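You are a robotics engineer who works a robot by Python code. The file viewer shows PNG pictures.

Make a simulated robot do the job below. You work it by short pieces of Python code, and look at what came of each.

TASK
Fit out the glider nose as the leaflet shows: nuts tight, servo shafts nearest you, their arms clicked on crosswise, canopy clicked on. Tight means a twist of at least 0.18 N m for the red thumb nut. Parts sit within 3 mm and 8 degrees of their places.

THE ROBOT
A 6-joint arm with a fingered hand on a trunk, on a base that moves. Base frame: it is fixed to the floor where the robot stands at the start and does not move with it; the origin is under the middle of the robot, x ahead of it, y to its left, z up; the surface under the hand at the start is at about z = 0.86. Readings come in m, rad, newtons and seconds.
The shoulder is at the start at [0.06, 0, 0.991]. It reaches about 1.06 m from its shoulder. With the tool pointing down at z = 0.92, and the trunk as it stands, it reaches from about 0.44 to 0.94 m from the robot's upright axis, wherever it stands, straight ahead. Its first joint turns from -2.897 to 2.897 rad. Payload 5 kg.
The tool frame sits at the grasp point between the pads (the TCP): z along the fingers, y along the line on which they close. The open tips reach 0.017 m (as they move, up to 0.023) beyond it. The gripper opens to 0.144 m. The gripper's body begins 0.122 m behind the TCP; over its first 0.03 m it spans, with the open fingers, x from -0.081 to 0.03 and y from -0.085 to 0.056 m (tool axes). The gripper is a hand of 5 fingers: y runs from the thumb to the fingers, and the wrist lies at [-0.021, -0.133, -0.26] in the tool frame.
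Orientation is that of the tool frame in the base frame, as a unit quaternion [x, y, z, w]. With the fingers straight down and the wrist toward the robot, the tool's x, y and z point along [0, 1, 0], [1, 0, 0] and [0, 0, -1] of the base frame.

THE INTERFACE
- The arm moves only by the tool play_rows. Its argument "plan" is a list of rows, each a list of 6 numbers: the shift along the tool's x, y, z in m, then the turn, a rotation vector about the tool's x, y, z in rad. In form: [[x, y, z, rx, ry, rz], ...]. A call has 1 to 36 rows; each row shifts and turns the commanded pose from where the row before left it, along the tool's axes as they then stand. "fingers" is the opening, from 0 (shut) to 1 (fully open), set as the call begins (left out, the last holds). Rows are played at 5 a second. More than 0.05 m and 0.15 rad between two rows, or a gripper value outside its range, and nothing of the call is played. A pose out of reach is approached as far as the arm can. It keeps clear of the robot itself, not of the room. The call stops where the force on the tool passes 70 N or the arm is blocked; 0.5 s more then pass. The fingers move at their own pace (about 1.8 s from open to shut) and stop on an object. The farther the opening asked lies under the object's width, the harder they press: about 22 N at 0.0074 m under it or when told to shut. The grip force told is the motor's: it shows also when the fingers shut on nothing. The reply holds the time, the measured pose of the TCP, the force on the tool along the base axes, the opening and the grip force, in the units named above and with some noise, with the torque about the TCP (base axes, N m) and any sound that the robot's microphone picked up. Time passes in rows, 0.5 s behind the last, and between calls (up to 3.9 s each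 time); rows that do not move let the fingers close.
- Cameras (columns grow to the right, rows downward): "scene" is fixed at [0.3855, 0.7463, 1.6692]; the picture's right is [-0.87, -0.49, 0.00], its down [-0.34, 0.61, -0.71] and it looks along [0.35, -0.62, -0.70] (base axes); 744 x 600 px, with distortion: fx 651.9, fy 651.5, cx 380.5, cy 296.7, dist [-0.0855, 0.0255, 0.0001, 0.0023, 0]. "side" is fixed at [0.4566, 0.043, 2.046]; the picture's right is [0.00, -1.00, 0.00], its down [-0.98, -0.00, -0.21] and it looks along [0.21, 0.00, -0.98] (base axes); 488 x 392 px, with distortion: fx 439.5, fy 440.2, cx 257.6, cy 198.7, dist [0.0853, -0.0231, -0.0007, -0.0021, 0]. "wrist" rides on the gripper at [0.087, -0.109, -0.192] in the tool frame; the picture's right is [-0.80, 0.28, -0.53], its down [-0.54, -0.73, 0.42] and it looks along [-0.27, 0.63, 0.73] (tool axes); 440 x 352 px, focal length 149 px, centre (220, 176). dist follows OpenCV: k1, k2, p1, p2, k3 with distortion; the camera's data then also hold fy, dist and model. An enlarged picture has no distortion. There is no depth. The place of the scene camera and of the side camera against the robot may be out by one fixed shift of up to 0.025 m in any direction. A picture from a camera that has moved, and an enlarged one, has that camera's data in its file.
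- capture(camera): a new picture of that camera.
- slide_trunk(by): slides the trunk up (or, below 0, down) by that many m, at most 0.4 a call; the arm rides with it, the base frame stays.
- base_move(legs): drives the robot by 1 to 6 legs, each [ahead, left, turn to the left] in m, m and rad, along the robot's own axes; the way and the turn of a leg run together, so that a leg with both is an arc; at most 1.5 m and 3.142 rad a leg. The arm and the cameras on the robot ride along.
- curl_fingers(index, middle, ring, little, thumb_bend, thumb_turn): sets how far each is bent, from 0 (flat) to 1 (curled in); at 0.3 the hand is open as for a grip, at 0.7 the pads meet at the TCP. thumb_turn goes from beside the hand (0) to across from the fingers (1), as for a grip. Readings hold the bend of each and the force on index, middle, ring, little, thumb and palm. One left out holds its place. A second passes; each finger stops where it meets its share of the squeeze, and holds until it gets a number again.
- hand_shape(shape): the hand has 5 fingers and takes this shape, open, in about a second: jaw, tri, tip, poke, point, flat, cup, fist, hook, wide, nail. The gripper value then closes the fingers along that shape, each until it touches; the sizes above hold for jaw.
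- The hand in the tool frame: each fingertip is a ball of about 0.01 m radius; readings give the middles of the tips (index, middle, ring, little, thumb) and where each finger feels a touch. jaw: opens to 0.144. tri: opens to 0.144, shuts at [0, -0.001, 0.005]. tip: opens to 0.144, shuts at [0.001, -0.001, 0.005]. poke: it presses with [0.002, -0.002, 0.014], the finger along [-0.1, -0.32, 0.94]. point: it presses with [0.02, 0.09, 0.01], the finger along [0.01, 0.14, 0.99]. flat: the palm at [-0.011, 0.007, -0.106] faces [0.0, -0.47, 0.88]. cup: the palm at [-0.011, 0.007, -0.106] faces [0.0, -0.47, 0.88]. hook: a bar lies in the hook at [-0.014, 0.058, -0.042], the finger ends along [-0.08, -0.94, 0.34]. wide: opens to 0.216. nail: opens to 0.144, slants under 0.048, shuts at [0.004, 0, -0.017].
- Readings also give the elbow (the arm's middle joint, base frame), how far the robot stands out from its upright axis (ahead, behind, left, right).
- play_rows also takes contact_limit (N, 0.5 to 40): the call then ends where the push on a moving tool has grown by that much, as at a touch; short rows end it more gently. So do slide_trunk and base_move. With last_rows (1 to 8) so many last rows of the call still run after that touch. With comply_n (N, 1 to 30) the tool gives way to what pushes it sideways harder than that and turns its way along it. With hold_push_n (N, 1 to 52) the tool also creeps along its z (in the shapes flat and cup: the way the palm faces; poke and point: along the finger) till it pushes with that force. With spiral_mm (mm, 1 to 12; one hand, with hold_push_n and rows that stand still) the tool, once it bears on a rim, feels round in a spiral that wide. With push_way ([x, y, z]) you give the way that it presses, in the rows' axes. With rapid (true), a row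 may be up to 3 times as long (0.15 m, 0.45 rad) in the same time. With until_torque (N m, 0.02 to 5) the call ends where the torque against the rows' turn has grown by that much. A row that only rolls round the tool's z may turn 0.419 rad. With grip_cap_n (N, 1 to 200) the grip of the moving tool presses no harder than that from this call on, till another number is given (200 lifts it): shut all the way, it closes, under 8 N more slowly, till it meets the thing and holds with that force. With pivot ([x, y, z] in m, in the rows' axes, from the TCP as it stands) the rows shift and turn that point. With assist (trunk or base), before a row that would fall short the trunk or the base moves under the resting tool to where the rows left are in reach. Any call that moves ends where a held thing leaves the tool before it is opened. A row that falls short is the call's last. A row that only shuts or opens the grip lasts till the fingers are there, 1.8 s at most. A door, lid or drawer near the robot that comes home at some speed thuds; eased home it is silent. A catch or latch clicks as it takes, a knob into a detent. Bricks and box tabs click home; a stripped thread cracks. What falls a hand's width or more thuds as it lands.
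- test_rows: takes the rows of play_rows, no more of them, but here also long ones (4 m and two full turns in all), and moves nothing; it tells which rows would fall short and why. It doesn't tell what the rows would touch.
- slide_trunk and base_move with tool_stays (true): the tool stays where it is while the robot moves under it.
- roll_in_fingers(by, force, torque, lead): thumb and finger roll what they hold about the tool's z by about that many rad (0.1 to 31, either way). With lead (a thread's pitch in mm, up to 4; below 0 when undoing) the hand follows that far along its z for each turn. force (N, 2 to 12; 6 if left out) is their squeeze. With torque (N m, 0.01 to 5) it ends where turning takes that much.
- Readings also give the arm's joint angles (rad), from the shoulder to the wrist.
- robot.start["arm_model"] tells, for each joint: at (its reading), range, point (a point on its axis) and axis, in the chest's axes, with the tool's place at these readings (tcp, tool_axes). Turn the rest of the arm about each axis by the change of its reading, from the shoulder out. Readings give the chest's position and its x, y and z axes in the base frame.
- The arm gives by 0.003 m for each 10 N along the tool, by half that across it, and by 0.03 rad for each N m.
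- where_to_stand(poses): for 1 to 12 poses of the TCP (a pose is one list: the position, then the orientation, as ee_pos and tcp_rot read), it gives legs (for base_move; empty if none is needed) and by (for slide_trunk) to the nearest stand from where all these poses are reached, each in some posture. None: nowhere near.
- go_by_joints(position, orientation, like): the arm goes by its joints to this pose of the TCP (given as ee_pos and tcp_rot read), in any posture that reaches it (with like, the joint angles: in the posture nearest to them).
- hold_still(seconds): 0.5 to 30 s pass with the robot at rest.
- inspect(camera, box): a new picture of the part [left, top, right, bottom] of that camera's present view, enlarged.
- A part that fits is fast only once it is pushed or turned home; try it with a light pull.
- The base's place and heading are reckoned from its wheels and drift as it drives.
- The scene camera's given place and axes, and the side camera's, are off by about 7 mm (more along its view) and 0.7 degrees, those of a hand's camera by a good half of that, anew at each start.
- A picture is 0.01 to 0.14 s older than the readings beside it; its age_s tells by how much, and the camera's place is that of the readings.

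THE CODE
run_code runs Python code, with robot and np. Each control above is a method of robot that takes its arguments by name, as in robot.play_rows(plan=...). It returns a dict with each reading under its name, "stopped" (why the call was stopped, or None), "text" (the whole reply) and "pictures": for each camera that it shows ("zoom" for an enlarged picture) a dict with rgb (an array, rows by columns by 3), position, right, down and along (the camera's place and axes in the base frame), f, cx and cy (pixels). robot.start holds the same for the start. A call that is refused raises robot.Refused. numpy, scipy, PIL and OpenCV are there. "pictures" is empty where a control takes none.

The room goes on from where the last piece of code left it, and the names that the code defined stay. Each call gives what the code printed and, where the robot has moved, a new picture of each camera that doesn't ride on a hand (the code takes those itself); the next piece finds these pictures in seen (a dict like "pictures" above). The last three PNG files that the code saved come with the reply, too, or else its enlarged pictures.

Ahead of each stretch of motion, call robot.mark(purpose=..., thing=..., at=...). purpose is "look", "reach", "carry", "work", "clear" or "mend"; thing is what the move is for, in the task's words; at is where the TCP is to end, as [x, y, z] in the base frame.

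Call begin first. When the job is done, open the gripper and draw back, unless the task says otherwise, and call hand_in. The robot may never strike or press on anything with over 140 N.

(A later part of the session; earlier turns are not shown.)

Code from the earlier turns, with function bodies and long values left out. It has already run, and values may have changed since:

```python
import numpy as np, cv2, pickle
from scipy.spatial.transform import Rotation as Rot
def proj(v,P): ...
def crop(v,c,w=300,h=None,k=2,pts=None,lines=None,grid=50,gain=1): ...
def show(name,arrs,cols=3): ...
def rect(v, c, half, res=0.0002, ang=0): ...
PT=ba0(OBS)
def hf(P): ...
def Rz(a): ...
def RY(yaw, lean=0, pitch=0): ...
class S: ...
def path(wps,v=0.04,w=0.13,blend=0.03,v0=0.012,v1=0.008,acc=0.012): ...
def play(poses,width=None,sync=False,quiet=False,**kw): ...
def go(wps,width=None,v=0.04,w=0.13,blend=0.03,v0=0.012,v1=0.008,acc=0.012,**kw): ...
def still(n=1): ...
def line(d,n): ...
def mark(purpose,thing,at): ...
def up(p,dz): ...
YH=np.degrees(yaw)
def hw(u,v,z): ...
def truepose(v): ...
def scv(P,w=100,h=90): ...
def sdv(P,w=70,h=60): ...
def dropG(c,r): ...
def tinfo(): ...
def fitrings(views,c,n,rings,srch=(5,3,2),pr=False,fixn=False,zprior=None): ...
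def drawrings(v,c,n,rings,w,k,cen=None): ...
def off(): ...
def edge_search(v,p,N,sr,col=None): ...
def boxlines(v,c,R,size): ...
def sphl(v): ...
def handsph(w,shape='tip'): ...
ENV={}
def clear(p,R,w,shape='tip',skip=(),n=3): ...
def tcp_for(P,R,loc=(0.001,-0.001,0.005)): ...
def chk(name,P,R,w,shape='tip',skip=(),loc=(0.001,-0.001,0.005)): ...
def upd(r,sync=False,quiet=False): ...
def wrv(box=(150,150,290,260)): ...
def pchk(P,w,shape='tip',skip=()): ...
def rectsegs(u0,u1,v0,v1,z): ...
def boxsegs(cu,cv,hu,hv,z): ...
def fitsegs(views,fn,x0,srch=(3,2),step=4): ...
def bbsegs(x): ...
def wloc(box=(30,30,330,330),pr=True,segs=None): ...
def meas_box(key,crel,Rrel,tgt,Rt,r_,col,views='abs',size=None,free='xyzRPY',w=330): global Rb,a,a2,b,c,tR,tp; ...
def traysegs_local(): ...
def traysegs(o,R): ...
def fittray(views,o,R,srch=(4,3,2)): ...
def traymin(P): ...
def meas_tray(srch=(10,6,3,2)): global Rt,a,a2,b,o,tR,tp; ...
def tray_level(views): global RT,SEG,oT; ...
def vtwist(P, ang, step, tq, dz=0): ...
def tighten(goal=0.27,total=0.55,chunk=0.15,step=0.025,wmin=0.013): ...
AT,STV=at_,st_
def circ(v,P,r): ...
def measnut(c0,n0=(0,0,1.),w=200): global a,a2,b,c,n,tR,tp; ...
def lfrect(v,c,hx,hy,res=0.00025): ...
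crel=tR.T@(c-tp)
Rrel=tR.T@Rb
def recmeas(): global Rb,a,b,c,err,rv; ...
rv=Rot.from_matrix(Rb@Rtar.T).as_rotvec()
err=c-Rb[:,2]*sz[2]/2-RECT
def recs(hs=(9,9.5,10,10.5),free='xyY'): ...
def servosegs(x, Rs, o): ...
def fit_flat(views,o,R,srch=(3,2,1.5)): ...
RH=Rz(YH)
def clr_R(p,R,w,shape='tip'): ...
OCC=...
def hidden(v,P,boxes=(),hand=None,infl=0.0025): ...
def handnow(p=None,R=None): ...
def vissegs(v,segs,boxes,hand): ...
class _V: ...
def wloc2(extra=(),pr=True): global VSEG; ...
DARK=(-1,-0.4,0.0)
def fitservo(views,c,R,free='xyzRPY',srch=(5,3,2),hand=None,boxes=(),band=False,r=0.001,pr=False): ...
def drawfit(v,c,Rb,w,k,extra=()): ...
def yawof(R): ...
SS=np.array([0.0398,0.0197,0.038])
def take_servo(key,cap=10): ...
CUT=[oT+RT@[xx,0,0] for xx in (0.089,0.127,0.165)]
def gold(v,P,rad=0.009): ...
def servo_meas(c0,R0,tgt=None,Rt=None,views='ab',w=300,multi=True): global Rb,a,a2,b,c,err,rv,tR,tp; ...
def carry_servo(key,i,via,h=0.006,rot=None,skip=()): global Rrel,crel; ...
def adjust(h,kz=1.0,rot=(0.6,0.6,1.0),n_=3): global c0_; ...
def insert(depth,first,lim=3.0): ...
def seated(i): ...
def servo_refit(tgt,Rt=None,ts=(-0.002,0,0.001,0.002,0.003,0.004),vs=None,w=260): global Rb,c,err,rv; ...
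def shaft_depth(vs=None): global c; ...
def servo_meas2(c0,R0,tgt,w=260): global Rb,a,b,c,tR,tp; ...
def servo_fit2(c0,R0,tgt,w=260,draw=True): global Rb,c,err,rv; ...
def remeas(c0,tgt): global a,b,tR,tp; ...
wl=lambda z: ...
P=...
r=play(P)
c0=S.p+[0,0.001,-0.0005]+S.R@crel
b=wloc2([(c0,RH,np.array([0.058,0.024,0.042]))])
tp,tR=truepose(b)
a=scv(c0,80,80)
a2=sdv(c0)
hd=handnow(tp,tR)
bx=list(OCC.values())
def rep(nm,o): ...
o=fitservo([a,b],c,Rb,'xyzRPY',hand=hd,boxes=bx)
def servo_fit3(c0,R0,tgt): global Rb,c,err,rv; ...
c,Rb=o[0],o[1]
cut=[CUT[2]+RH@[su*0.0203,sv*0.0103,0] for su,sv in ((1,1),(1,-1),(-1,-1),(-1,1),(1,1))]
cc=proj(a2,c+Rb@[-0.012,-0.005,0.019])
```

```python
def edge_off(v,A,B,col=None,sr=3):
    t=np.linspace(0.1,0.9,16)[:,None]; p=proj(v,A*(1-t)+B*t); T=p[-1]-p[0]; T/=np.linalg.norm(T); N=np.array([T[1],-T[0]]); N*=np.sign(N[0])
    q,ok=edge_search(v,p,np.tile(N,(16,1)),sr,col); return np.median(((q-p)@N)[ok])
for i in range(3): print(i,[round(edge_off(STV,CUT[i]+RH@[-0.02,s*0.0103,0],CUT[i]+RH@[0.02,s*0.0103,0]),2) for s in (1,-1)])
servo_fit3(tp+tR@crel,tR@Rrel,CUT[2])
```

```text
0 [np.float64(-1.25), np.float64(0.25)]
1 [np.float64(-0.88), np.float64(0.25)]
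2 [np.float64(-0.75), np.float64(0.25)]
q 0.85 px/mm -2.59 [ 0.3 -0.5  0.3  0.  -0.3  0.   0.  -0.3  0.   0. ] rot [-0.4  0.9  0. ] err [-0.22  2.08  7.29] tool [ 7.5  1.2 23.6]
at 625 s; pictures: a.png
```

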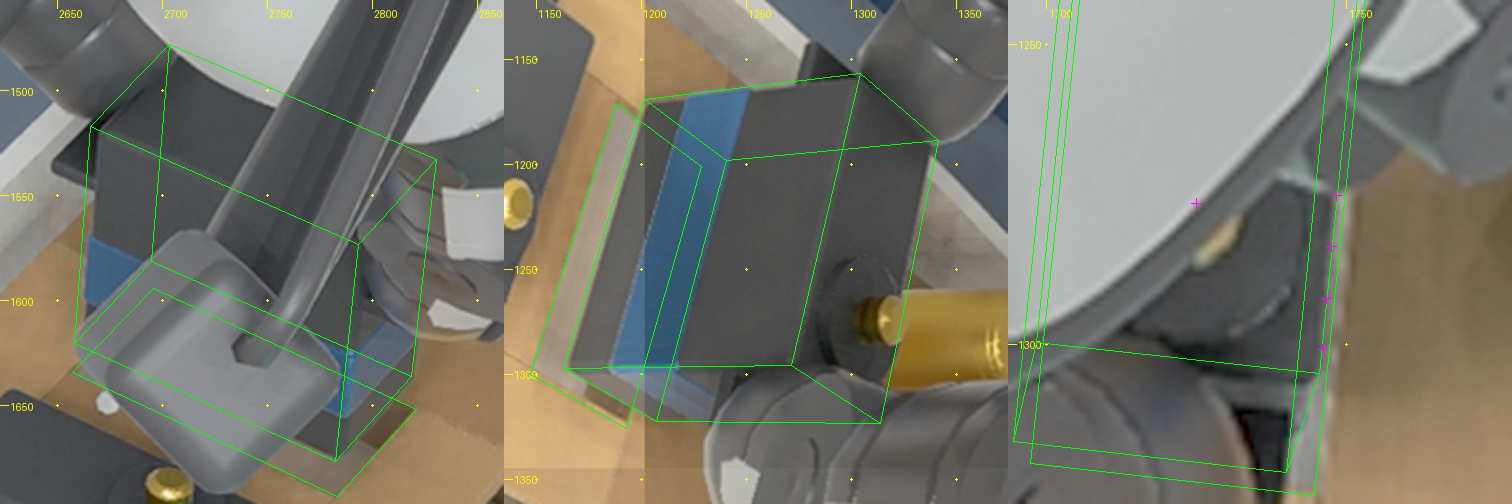

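```python
def remeas3(c0,tgt):
    global a,b,a2,tp,tR
    b=wloc2([(c0,RH,np.array([0.058,0.024,0.042]))]); tp,tR=truepose(b); a=scv(c0,80,80); a2=sdv(c0); servo_fit3(tp+tR@crel,tR@Rrel,tgt)
crel=tR.T@(c-tp); Rrel=tR.T@Rb
adjust(0.0015,rot=(0,0.4,1.0)); tinfo(); remeas3(c0_,CUT[2])
```

```text
t 627.0 p [ 0.6674 -0.0299  0.9714] err mm [ 2.7  0.5 -1.5] rot [4. 7. 5.] F [0.6, 0.9, -0.9] T [0.01, 0.0, 0.03] w 0.0381 g 4.7 ff [4.0, 0.0, 0.1, 0.0, 3.6, 0.0] stop None ['touch: [[0.0001, 0.0219, 0.0071], -, -, -, [0.0014, -0.0203, 0.0048]]', "joints allow a turn about the tool's z of: [3.665, -2.269]"]
  tips [[-0.0004, 0.0295, 0.0064], [-0.0006, -0.0289, 0.0037]]
wloc pts 28 edge 176 good 169 dx [ 0.5  2.8  1.5 -0.7  0.2 -2.4] sd [0.04 0.07 0.16] tool-reading [ 0.5  1.6 -1.2] tool-cmd [ 3.3  2.  -2.7]
q 0.89 px/mm -2.59 [ 0.   0.   0.  -0.3 -0.3  0.   0.  -0.3 -0.3 -3.7] rot [-0.6  0.5 -0.5] err [ 0.57 -0.39  1.35] tool [ 7.5  1.3 23.6]
at 627 s; pictures: scene, side, a.png
```

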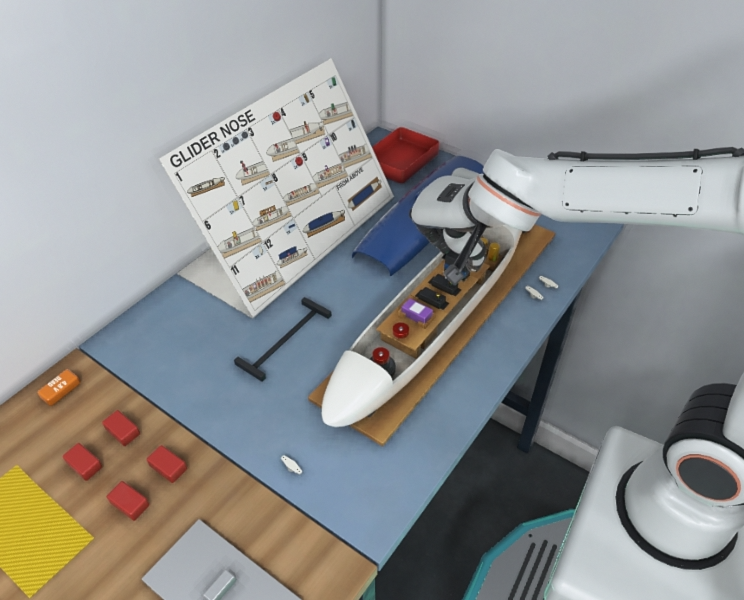

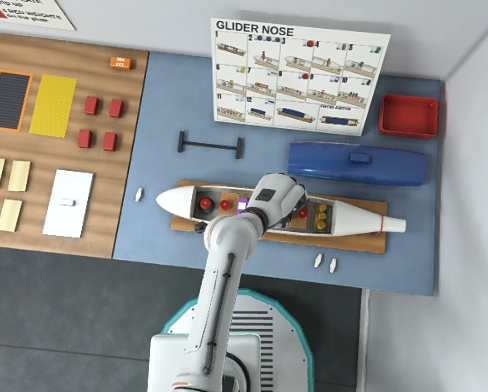

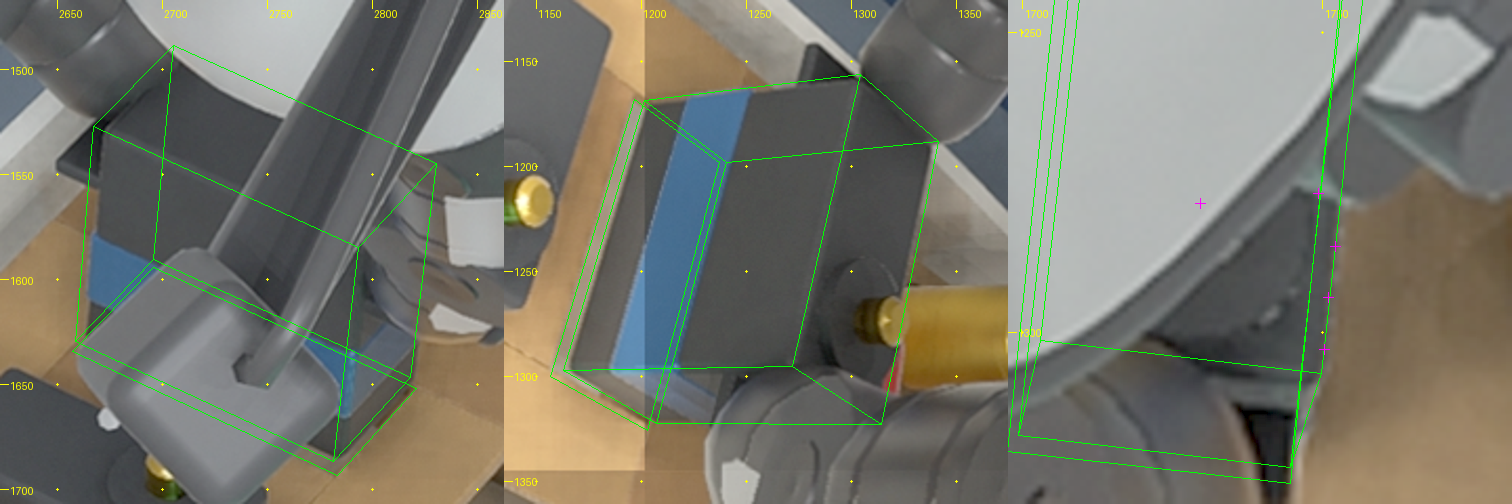

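```python
pn=CUT[2]+RH@[-0.017,0.005,0]; pf=CUT[2]+RH@[0.017,0.008,0.003]
cut=[CUT[2]+RH@[su*0.0203,sv*0.0103,0] for su,sv in ((1,1),(1,-1),(-1,-1),(-1,1),(1,1))]
pics=[]
for v,P_ in ((a,pn),(b,pn),(b,pf)):
    pics.append(crop(v,proj(v,P_),70,k=7,gain=1.6,grid=10))
for v,P_ in ((a,pn),(b,pn),(b,pf)):
    pics.append(crop(v,proj(v,P_),70,k=7,gain=1.6,grid=10,lines=boxlines(v,c,Rb,SS)+[proj(v,cut)]))
show('a.png',pics,3)
```

```text
at 627 s; pictures: a.png
```

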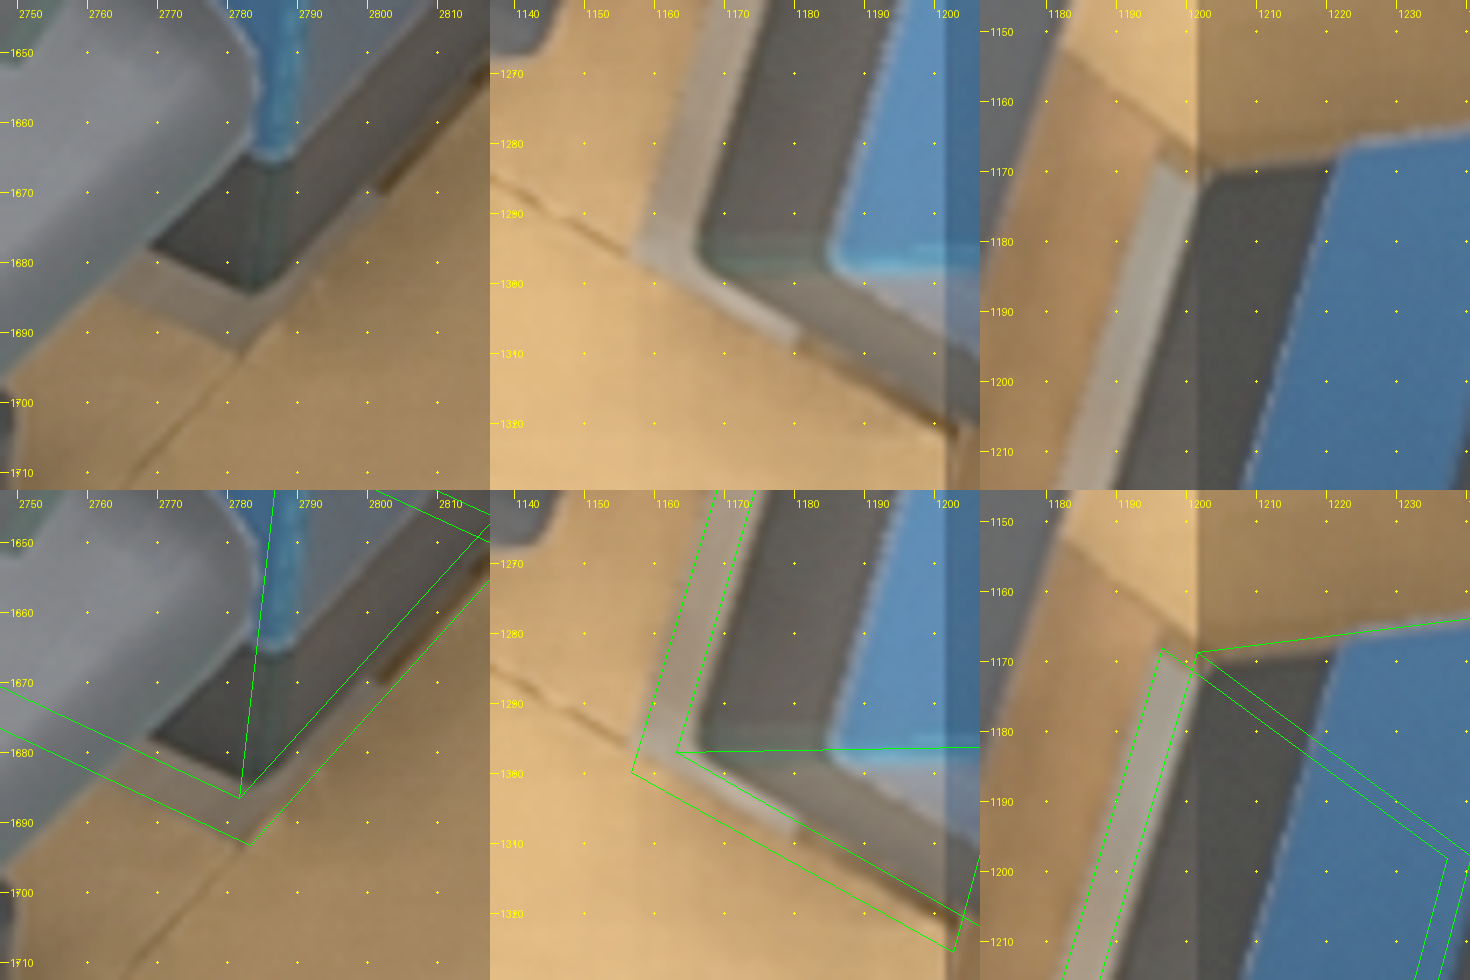

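```python
S.cR=Rz(0.25)@S.cR
dz=insert(0.030,RH@[0.0,0.00035,0]); tinfo(); print(S.r.get('touch'))
a=scv(CUT[2],80,70); b=wloc2([seated(2)]); show('a.png',[crop(v,proj(v,up(CUT[2],0.008)),260,k=2.3,gain=1.5,lines=boxlines(v,*seated(2))) for v in (a,b)],2)
```

```text
t 630.7 p [ 0.6685 -0.0309  0.945 ] err mm [0. 0. 0.] rot [0. 0. 0.] F [-0.5, -0.3, -0.4] T [0.01, 0.02, 0.02] w 0.0389 g 7.1 ff [6.1, 0.1, 0.0, 0.0, 5.9, 0.1] stop stopped in row 15: the force on the tool changed by as much as was asked; the commanded pose now lies on the row's line, as far along as the tool got ['touch: [[0.0003, 0.0216, 0.0074], -, -, -, [0.0015, -0.0202, 0.0038]]', "joints allow a turn about the tool's z of: [3.665, -0.175]", "stopped in row 15: the force on the tool changed by as much as was asked; the commanded pose now lies on the row's line, as far along as the tool got"]
went down 26.4
  tips [[-0.0004, 0.0292, 0.0046], [-0.0006, -0.0289, 0.0037]]
[[0.0003, 0.0216, 0.0074], None, None, None, [0.0015, -0.0202, 0.0038]]
wloc pts 28 edge 179 good 141 dx [-0.1  1.7 -0.5 -0.2  0.6 -0.5] sd [0.03 0.05 0.09] tool-reading [-0.9  1.7 -1.2] tool-cmd [ 2.9  0.8 -2.7]
at 631 s; pictures: scene, side, a.png
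```

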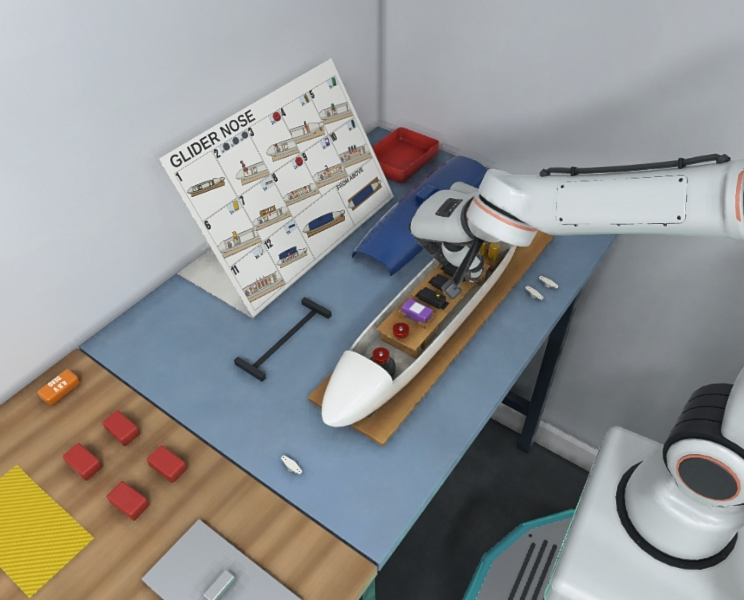

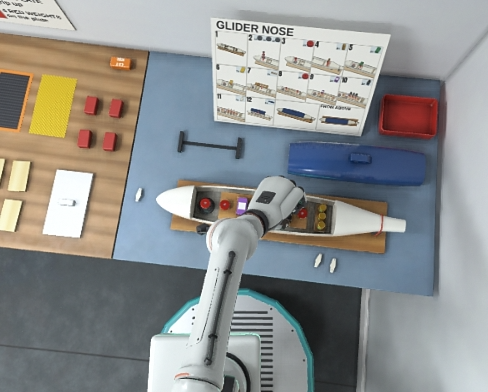

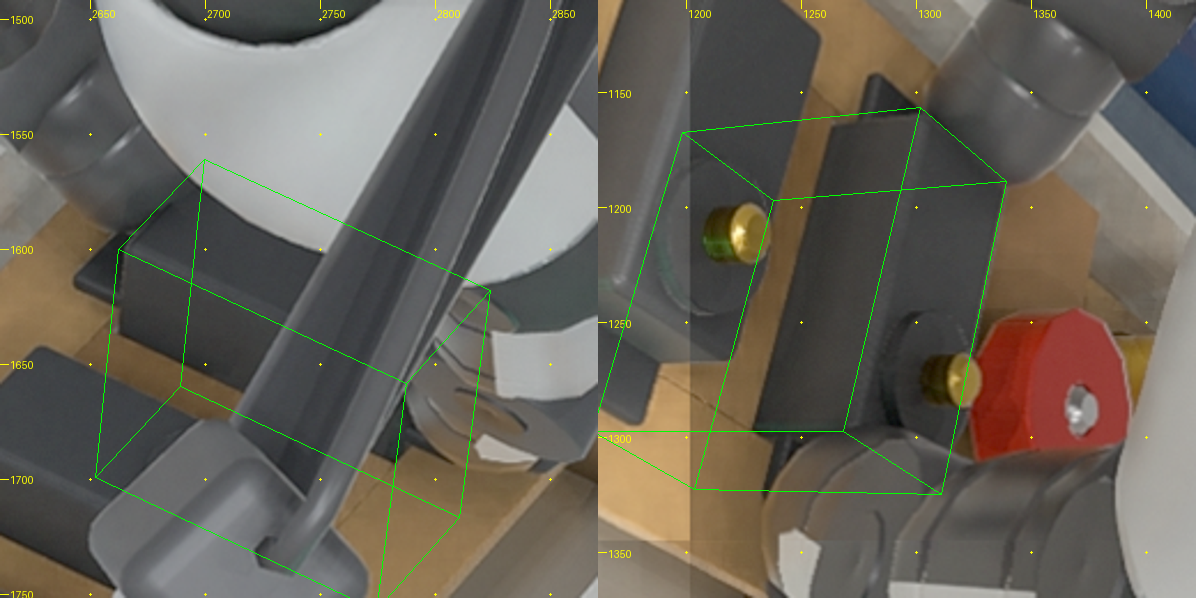

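```python
AR={}
for k in (1,2,3):
    Ps=np.array([PT['arm%d%s'%(k,s)] for s in 'abcd']); cA=Ps.mean(0); d=Ps[0]-Ps[3]; AR[k]=(cA,Rz(np.degrees(np.arctan2(d[1],d[0])))); print(k,cA,hf(cA),yawof(AR[k][1]),(Ps-cA)@AR[k][1][:,0])
VA={k:(scv(AR[k][0],50,45),sdv(AR[k][0],40,40)) for k in AR}
pics=[crop(VA[k][0],proj(VA[k][0],up(AR[k][0],-0.003)),200,k=2.5,gain=1.1,grid=20) for k in AR]+[rect(VA[k][1],AR[k][0],(0.025,0.025),0.0001,np.radians(yawof(AR[k][1]))) for k in AR]
show('a.png',pics,3)
v=sdv(hw(-0.08,-0.28,0.9),90,70); show('b.png',[crop(v,proj(v,hw(-0.08,-0.28,0.9)),400,k=2.2,gain=1.2,lines=[proj(v,[hw(u,-0.2,0.922),hw(u,-0.36,0.922)]) for u in (-0.04,-0.045,-0.05)])],1)
```

```text
1 [0.7266 0.3757 0.8674] [0.0141 0.2465 0.8674] -12.536674403088886 [ 0.016  0.012 -0.012 -0.016]
2 [ 0.5499 -0.1155  0.8675] [-0.1085 -0.261   0.8675] -22.95561487213743 [ 0.016  0.012 -0.012 -0.016]
3 [ 0.537  -0.1544  0.8675] [-0.1171 -0.301   0.8675] -14.678876506880972 [ 0.016  0.012 -0.012 -0.016]
at 631 s; pictures: a.png, b.png
```

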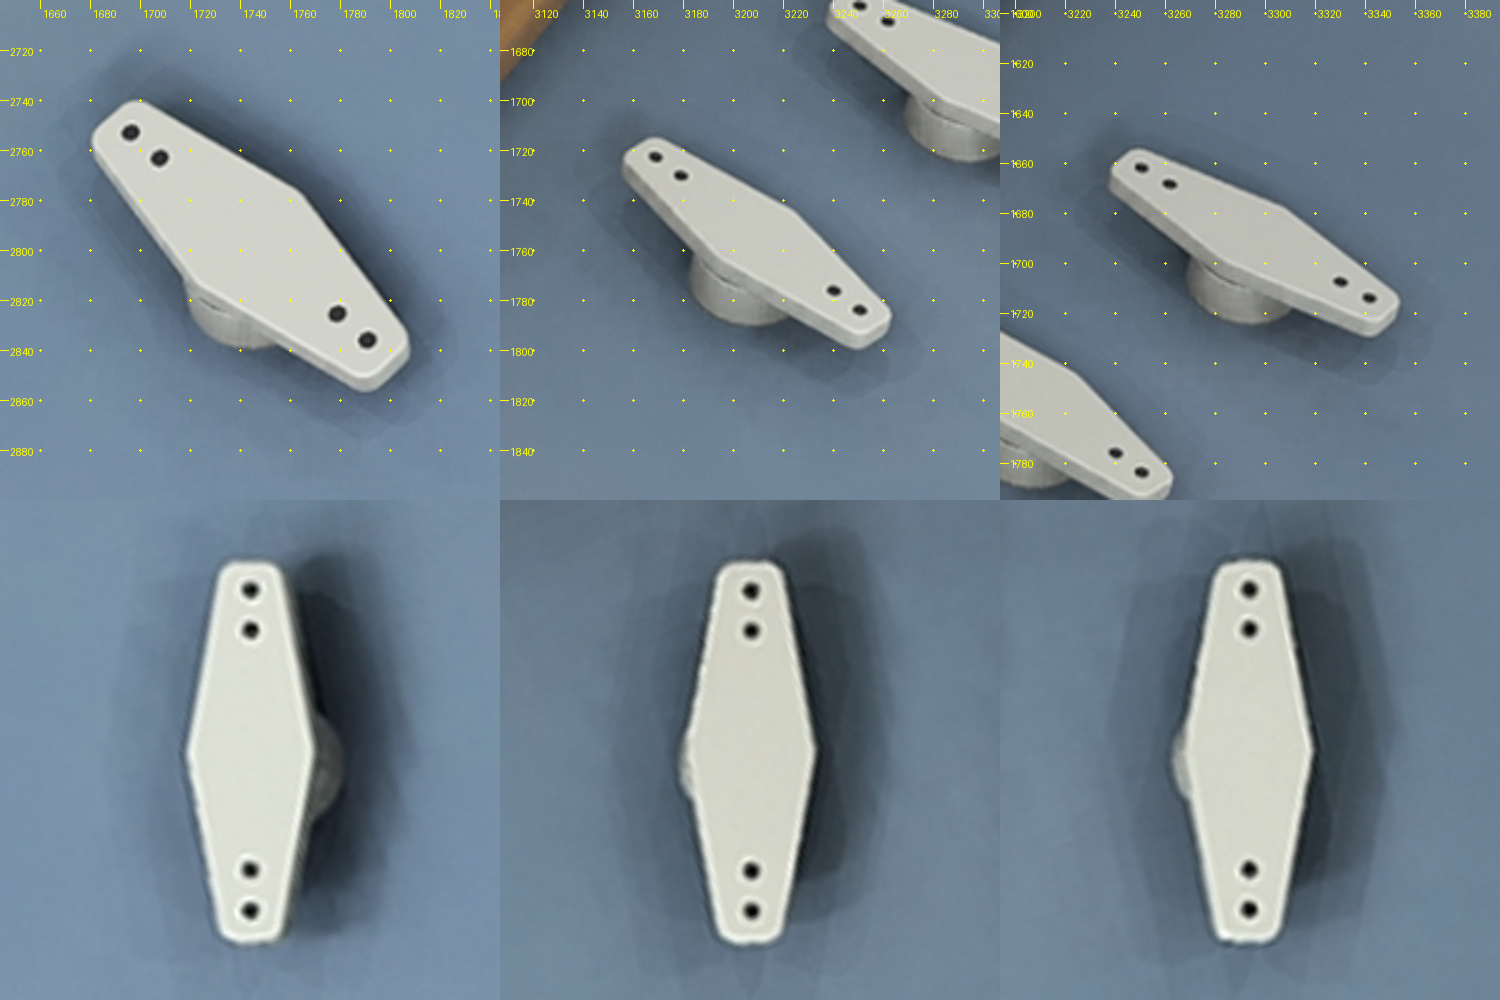

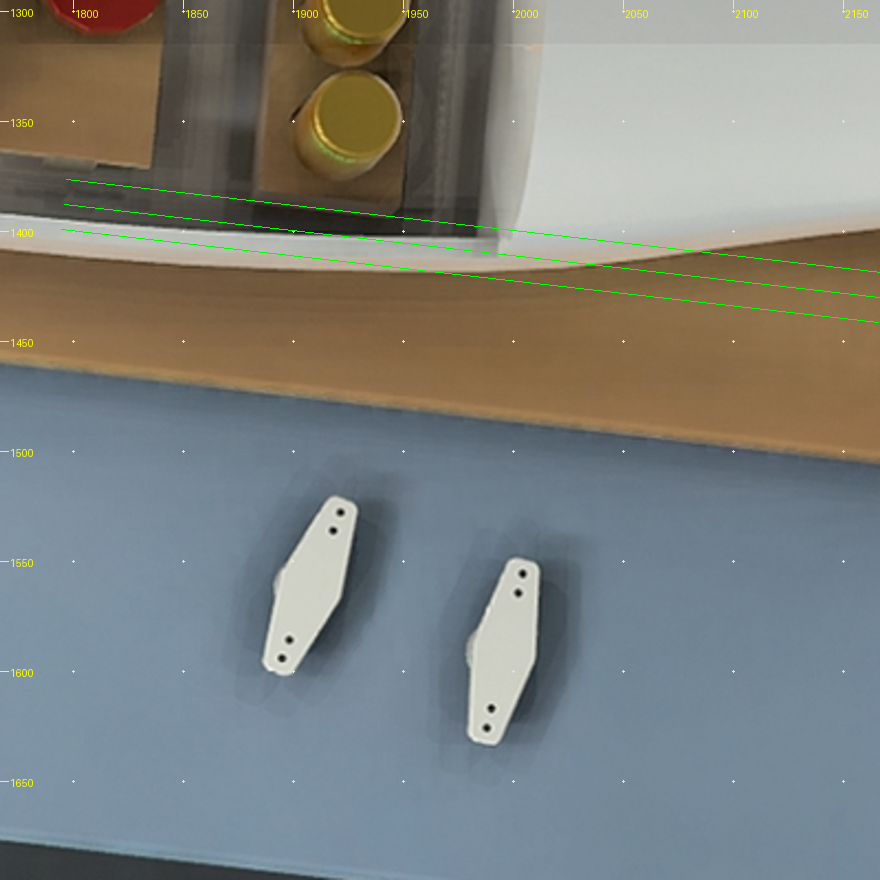

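```python
OCC['sv2']=(up(CUT[2],0.0065),RH,np.array([0.054,0.020,0.014])); ENV['sv2']=(up(CUT[2],0.009),RH,np.array([0.04,0.020,0.019]))
ENV['hull']=(hw(0,-0.06,0.895),RH,np.array([0.108,0.29,0.055])); ENV['hull2']=(hw(0,-0.245,0.895),RH,np.array([0.099,0.08,0.055])); ENV['board']=(hw(0,-0.1,0.863),RH,np.array([0.14,0.62,0.01]))
PINA=np.array([0.0005,-0.0006,0.015])
for k in AR:
    for l in (0,8): chk('arm%d l%d'%(k,l),AR[k][0],RY(yawof(AR[k][1]),l),0.022,loc=PINA)
mark('clear','servo in the rear cutout',up(S.p,0.04))
r=play(still(2),width=0.049,grip_cap_n=200,quiet=True)
r=play([(up(S.cp,z),S.cR) for z in (0.004,0.012,0.024)],quiet=True)
cA,RA=AR[2]; Rg=RY(yawof(RA),8); CO=np.array([-0.0025,0.0008,0.0022])
pg=tcp_for(cA,Rg,PINA)+CO
mark('reach','white servo arm',pg)
P=path([(np.array([0.64,-0.055,0.995]),RY(-17,-14)),(np.r_[pg[:2]+[-0.004,0],0.985],RY(-22,4)),(np.r_[pg[:2],0.935],Rg),(up(pg,0.018),Rg)],v0=0.014); ok=pchk(P,0.03,skip=('sv2',))
if ok: r=play(P,width=0.022); tinfo()
b=wloc2(); tp,tR=truepose(b); a=scv(cA,80,80)
print((tR.T@(cA-tp)*1000).round(1))
show('a.png',[crop(v,proj(v,up(cA,0.008)),300,k=2.2,gain=1.2,pts=[proj(v,PT['arm2'+s]) for s in 'abcd']) for v in (a,b)],2)
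```

```text
arm1 l0 [(25, 'nose', 45), (26, 'board', 0), (53, 'table', 0)] ['0.000 e2.07 w0.76 r1.2']
arm1 l8 [(10, 'nose', 46), (25, 'board', 0), (50, 'table', 0)] ['0.000 e2.16 w0.56 r1.2']
arm2 l0 [(0, 'hull2', 7), (10, 'board', 0), (11, 'tail', 7)] ['0.000 e2.45 w0.55 r-1.1']
arm2 l8 [(2, 'hull2', 7), (10, 'board', 0), (10, 'tail', 7)] ['0.000 e2.41 w0.71 r-1.3']
arm3 l0 [(15, 'hull2', 7), (15, 'tail', 7), (16, 'board', 1)] ['0.000 e2.35 w0.72 r-1.5']
arm3 l8 [(16, 'tail', 7), (17, 'board', 1), (21, 'hull2', 7)] ['0.000 e2.28 w0.89 r-1.6']
rows 10 clear ((10, 'hull2', 6), 9) every row is in reach
t 635.7 p [ 0.5498 -0.1192  0.9005] err mm [ 2.9 -1.9 -2. ] rot [2. 2. 1.] F [1.4, -0.4, -0.6] T [0.02, -0.04, -0.02] w 0.0196 g 0.0 ff [0.0, 0.1, 0.0, 0.0, 0.0, 0.0] stop None ["joints allow a turn about the tool's z of: [0.175, -1.571]"]
  tips [[0.0019, 0.0198, 0.0057], [0.0002, -0.023, 0.0042]]
wloc pts 13 edge 203 good 167 dx [-0.4  1.   1.5  1.4  1.5 -0.9] sd [0.05 0.15 0.11] tool-reading [-0.4  1.8 -0.4] tool-cmd [ 2.5 -0.1 -2.4]
[-2.7 -0.1 32.6]
at 636 s; pictures: scene, side, a.png
```

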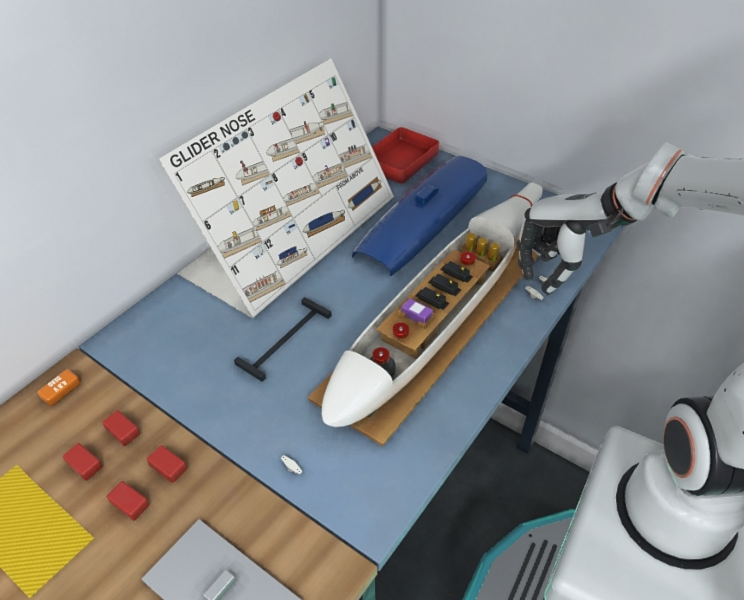

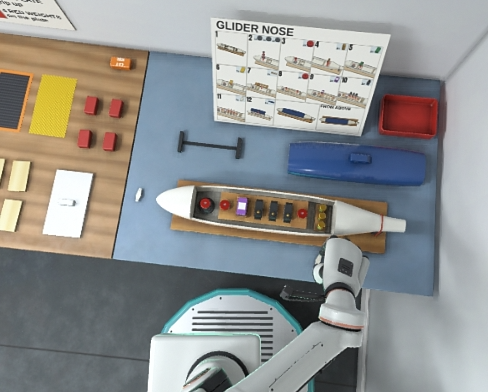

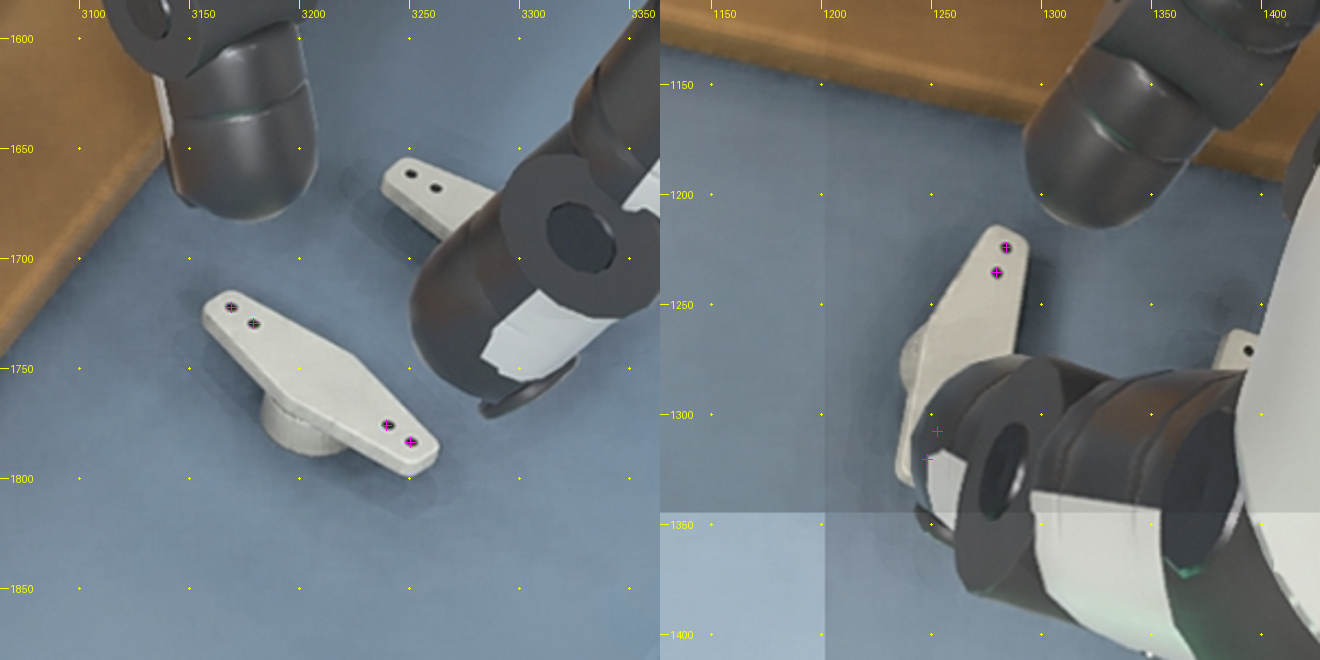

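```python
AT2=scv(CUT[1],90,80); ST2V=sdv(CUT[1],60,40); SH=[]; pics=[]
SHR=[(0.0029,-0.0009,-1),(0.00295,(-0.001,-0.003),2),(0.0021,0,False)]
for i in range(3):
    s0=CUT[i]+RH@[-0.010,0,0.0183]
    c_,n_,q=fitrings([AT2,ST2V],s0,[0,0,1.],SHR[:2],(3,2),fixn=True); print(i,(RH.T@(c_-CUT[i])*1000).round(2),round(q,2)); SH.append(c_)
    cb,Rb_,q=fitservo([AT2,ST2V],seated(i)[0],RH,'xyzY',boxes=[(up(CUT[i],-0.002),RH,np.array([0.07,0.3,0.003]))]+[OCC['sv%d'%j] for j in range(3) if j!=i],srch=(3,2)); print('    body',(RH.T@(cb-CUT[i])*1000).round(2),round(yawof(Rb_)-YH,2),round(q,2))
    pics+=[drawrings(AT2,c_,n_,SHR[:1]+[(0.009,-0.0045,False)],70,5),drawrings(ST2V,c_,n_,SHR[:1]+[(0.009,-0.0045,False)],50,7)]
show('a.png',pics[0::2]+pics[1::2],3)
kn=tp+tR@[0.006,0.045,-0.04]; a2=sdv(kn); a=scv(kn,80,80)
show('b.png',[crop(a2,proj(a2,kn),240,k=2.5,gain=1.5,lines=[circ(a2,kn,0.012)]),crop(a,proj(a,kn),300,k=2,gain=1.5,lines=[circ(a,kn,0.012)])],2); print(hf(kn))
```

```text
0 [-9.72 -0.13 18.91] 0.89
    body [ 0.02  0.61 -6.9 ] -0.18 0.99
1 [-9.82 -0.04 19.1 ] 0.94
    body [ 0.14  0.09 -7.14] -0.48 0.76
2 [-9.51 -0.35 19.12] 0.97
    body [ 0.36 -0.17 -7.01] -0.92 1.0
[-0.0654 -0.2759  0.9403]
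at 636 s; pictures: a.png, b.png
```

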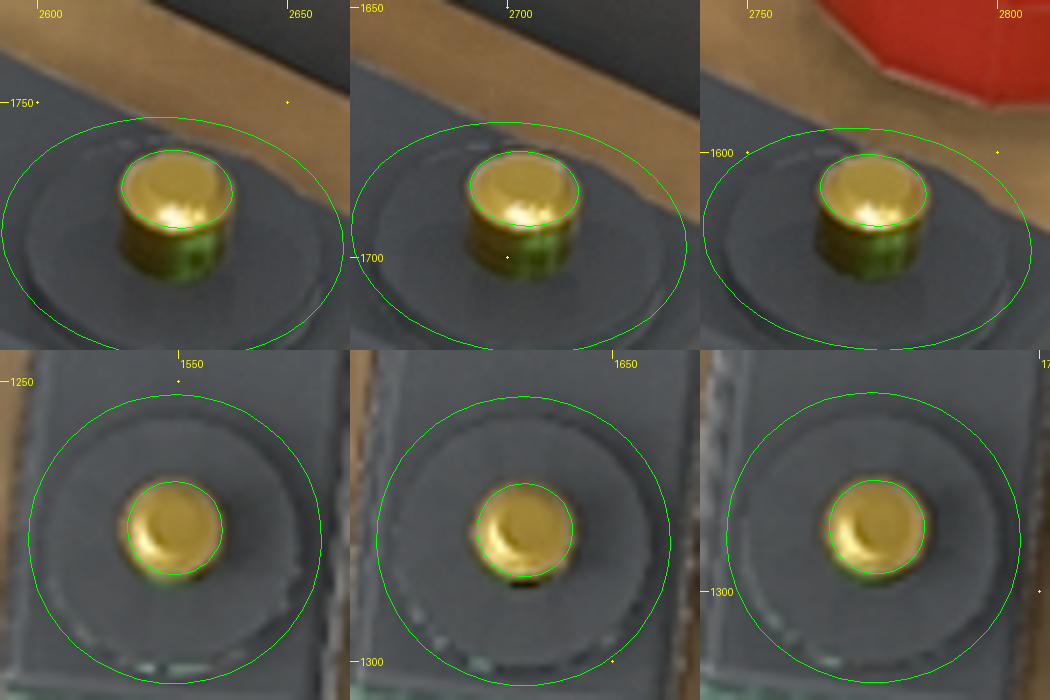

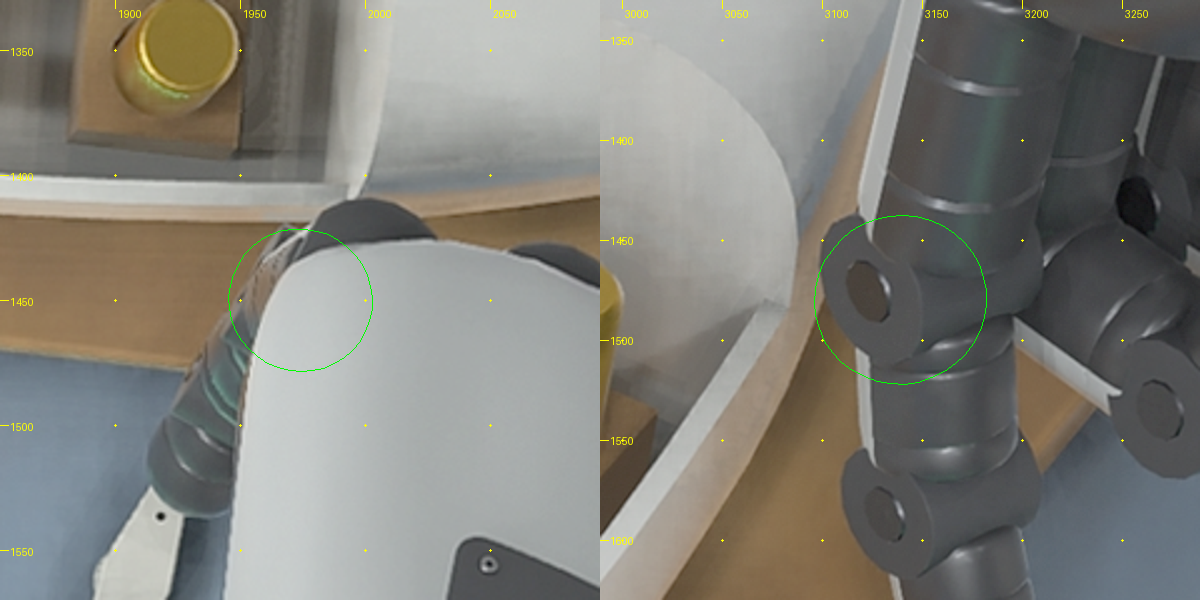

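```python
PINA=np.array([0.0,-0.0022,0.015])
d=cA-(tp+tR@PINA); print(d); p1=S.cp+d
r=go([(p1+[0,0,0.009],S.cR),(p1+[0,0,0.002],S.cR)],v=0.006,blend=0.003,v0=0.005,v1=0.002); print(r.get('touch'))
b=wloc2(); tp,tR=truepose(b); d=cA-(tp+tR@PINA); print(d,(tR.T@(cA-tp)*1000).round(1))
r=play(line(d+[0,0,-0.0002],2)+[(S.cp+d+[0,0,-0.0002],S.cR)]); tinfo(); print(r.get('touch'))
b=wloc2(); tp,tR=truepose(b); a=scv(cA,80,80); print((tR.T@(cA-tp)*1000).round(1))
show('a.png',[crop(v,proj(v,up(cA,0.003)),240,k=2.8,gain=1.2,pts=[proj(v,PT['arm2'+s]) for s in 'abcd']) for v in (a,b)],2)
```

```text
[ 0.0017 -0.001  -0.0178]
t 636.8 p [ 0.5499 -0.1207  0.8854] err mm [ 1.2 -2.4 -1.3] rot [1. 3. 1.] F [-0.4, 0.3, -0.5] T [-0.04, 0.03, -0.01] w 0.0196 g 0.1 ff [0.1, 0.1, 0.0, 0.0, 0.0, 0.0] stop None ["joints allow a turn about the tool's z of: [0.175, -1.571]"]
None
wloc pts 6 edge 70 good 66 dx [-2.5  0.6  1.1  2.5 -0.3 -0.5] sd [0.14 0.2  0.29] tool-reading [-0.5  1.6 -0.9] tool-cmd [ 0.8 -0.9 -2.2]
[ 0.0017  0.0008 -0.0022] [ 1.1 -0.9 17.3]
t 637.8 p [ 0.5513 -0.1184  0.8839] err mm [ 0.9 -0.9 -0.4] rot [1. 3. 1.] F [-0.6, -0.1, 2.5] T [-0.01, -0.02, 0.03] w 0.0239 g 3.6 ff [0.6, 0.0, 0.0, 0.0, 1.7, 0.0] stop None ['touch: [[-0.0002, 0.0168, 0.0135], -, -, -, [-0.0007, -0.0206, 0.0138]]', "joints allow a turn about the tool's z of: [0.175, -1.571]"]
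  tips [[-0.0004, 0.0211, 0.0047], [0.0002, -0.023, 0.0042]]
[[-0.0002, 0.0168, 0.0135], None, None, None, [-0.0007, -0.0206, 0.0138]]
wloc pts 6 edge 72 good 69 dx [-1.5  1.2  0.7  0.9 -0.5 -0.5] sd [0.09 0.17 0.2 ] tool-reading [-0.5  0.7 -1.2] tool-cmd [ 0.5 -0.2 -1.7]
[-0.5 -1.7 15.3]
at 638 s; pictures: scene, side, a.png
```

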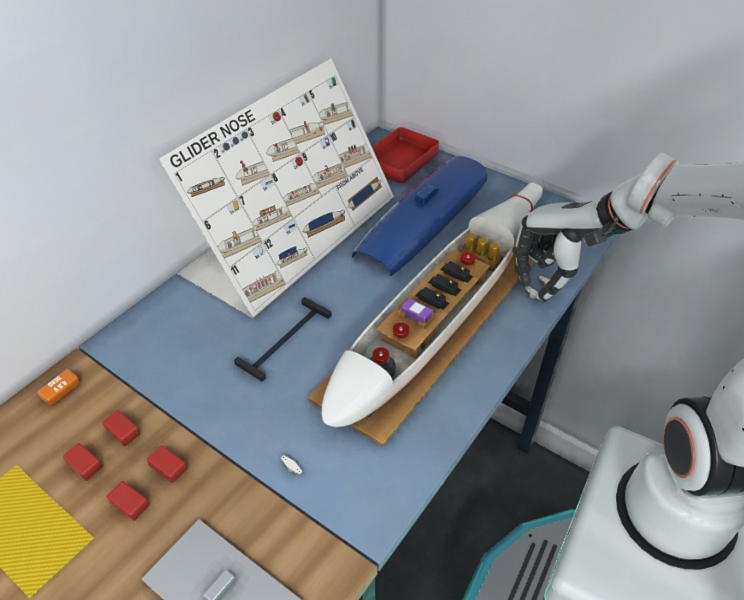

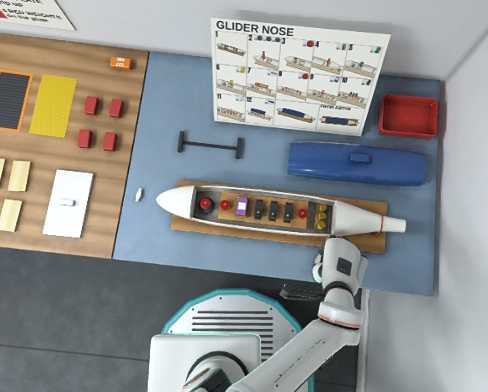

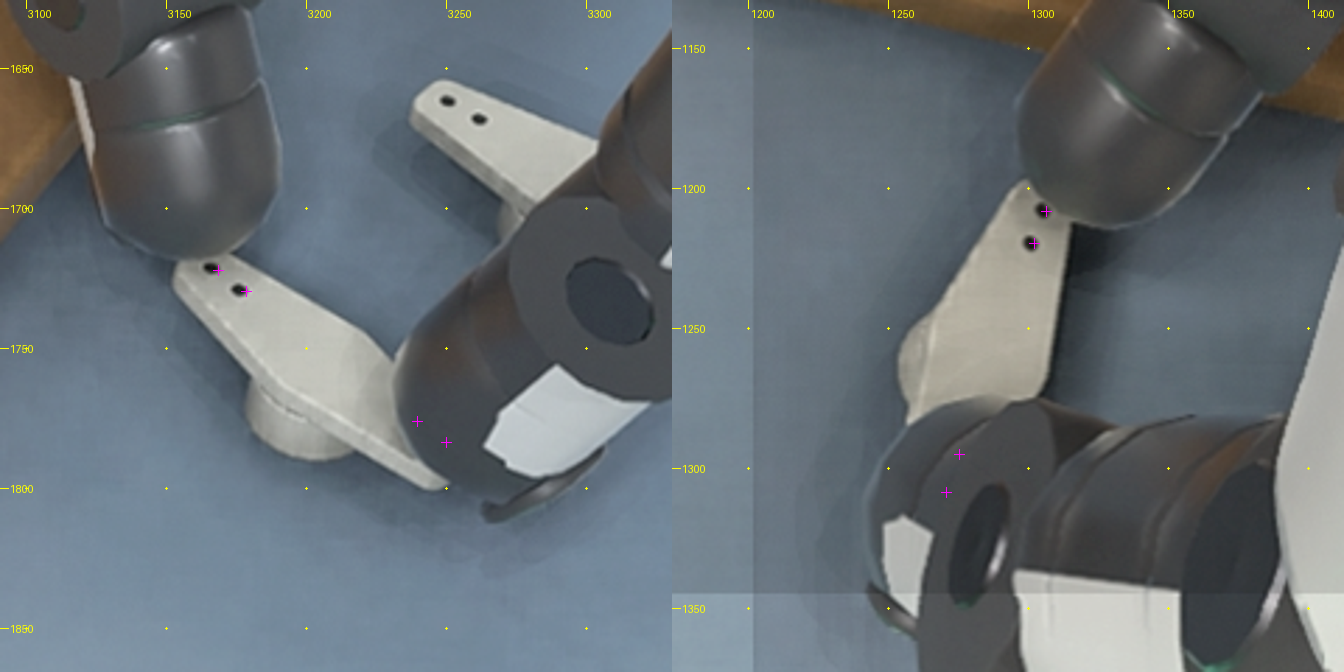

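```python
r=play([(up(S.cp,0.0004),S.cR),(up(S.cp,0.0007),S.cR),(up(S.cp,0.0007),S.cR)],width=0,grip_cap_n=6); tinfo(); print(r.get('touch'))
b=wloc2(); tp,tR=truepose(b); a=scv(cA,80,80); print((tR.T@(cA-tp)*1000).round(1))
show('a.png',[crop(v,proj(v,up(cA,0.003)),240,k=2.8,gain=1.2,pts=[proj(v,PT['arm2'+s]) for s in 'abcd']) for v in (a,b)],2)
```

```text
t 638.9 p [ 0.5513 -0.1186  0.884 ] err mm [ 0.9 -1.1 -1. ] rot [1. 3. 1.] F [-1.1, 0.5, 1.2] T [-0.02, -0.02, -0.04] w 0.0229 g 3.3 ff [1.0, 0.0, 0.0, 0.0, 1.1, 0.1] stop None ['touch: [[0.0, 0.0173, 0.0151], -, -, -, [-0.0007, -0.0191, 0.015]]', "joints allow a turn about the tool's z of: [0.175, -1.571]"]
  tips [[0.0011, 0.0171, 0.0044], [0.0011, -0.0167, 0.0034]]
[[0.0, 0.0173, 0.0151], None, None, None, [-0.0007, -0.0191, 0.015]]
wloc pts 5 edge 69 good 64 dx [-1.3  1.2  0.5  1.  -0.8 -0.3] sd [0.16 0.21 0.31] tool-reading [-0.3  0.7 -1.5] tool-cmd [ 0.7 -0.4 -2.5]
[-0.4 -1.9 15.1]
at 639 s; pictures: scene, side, a.png
```

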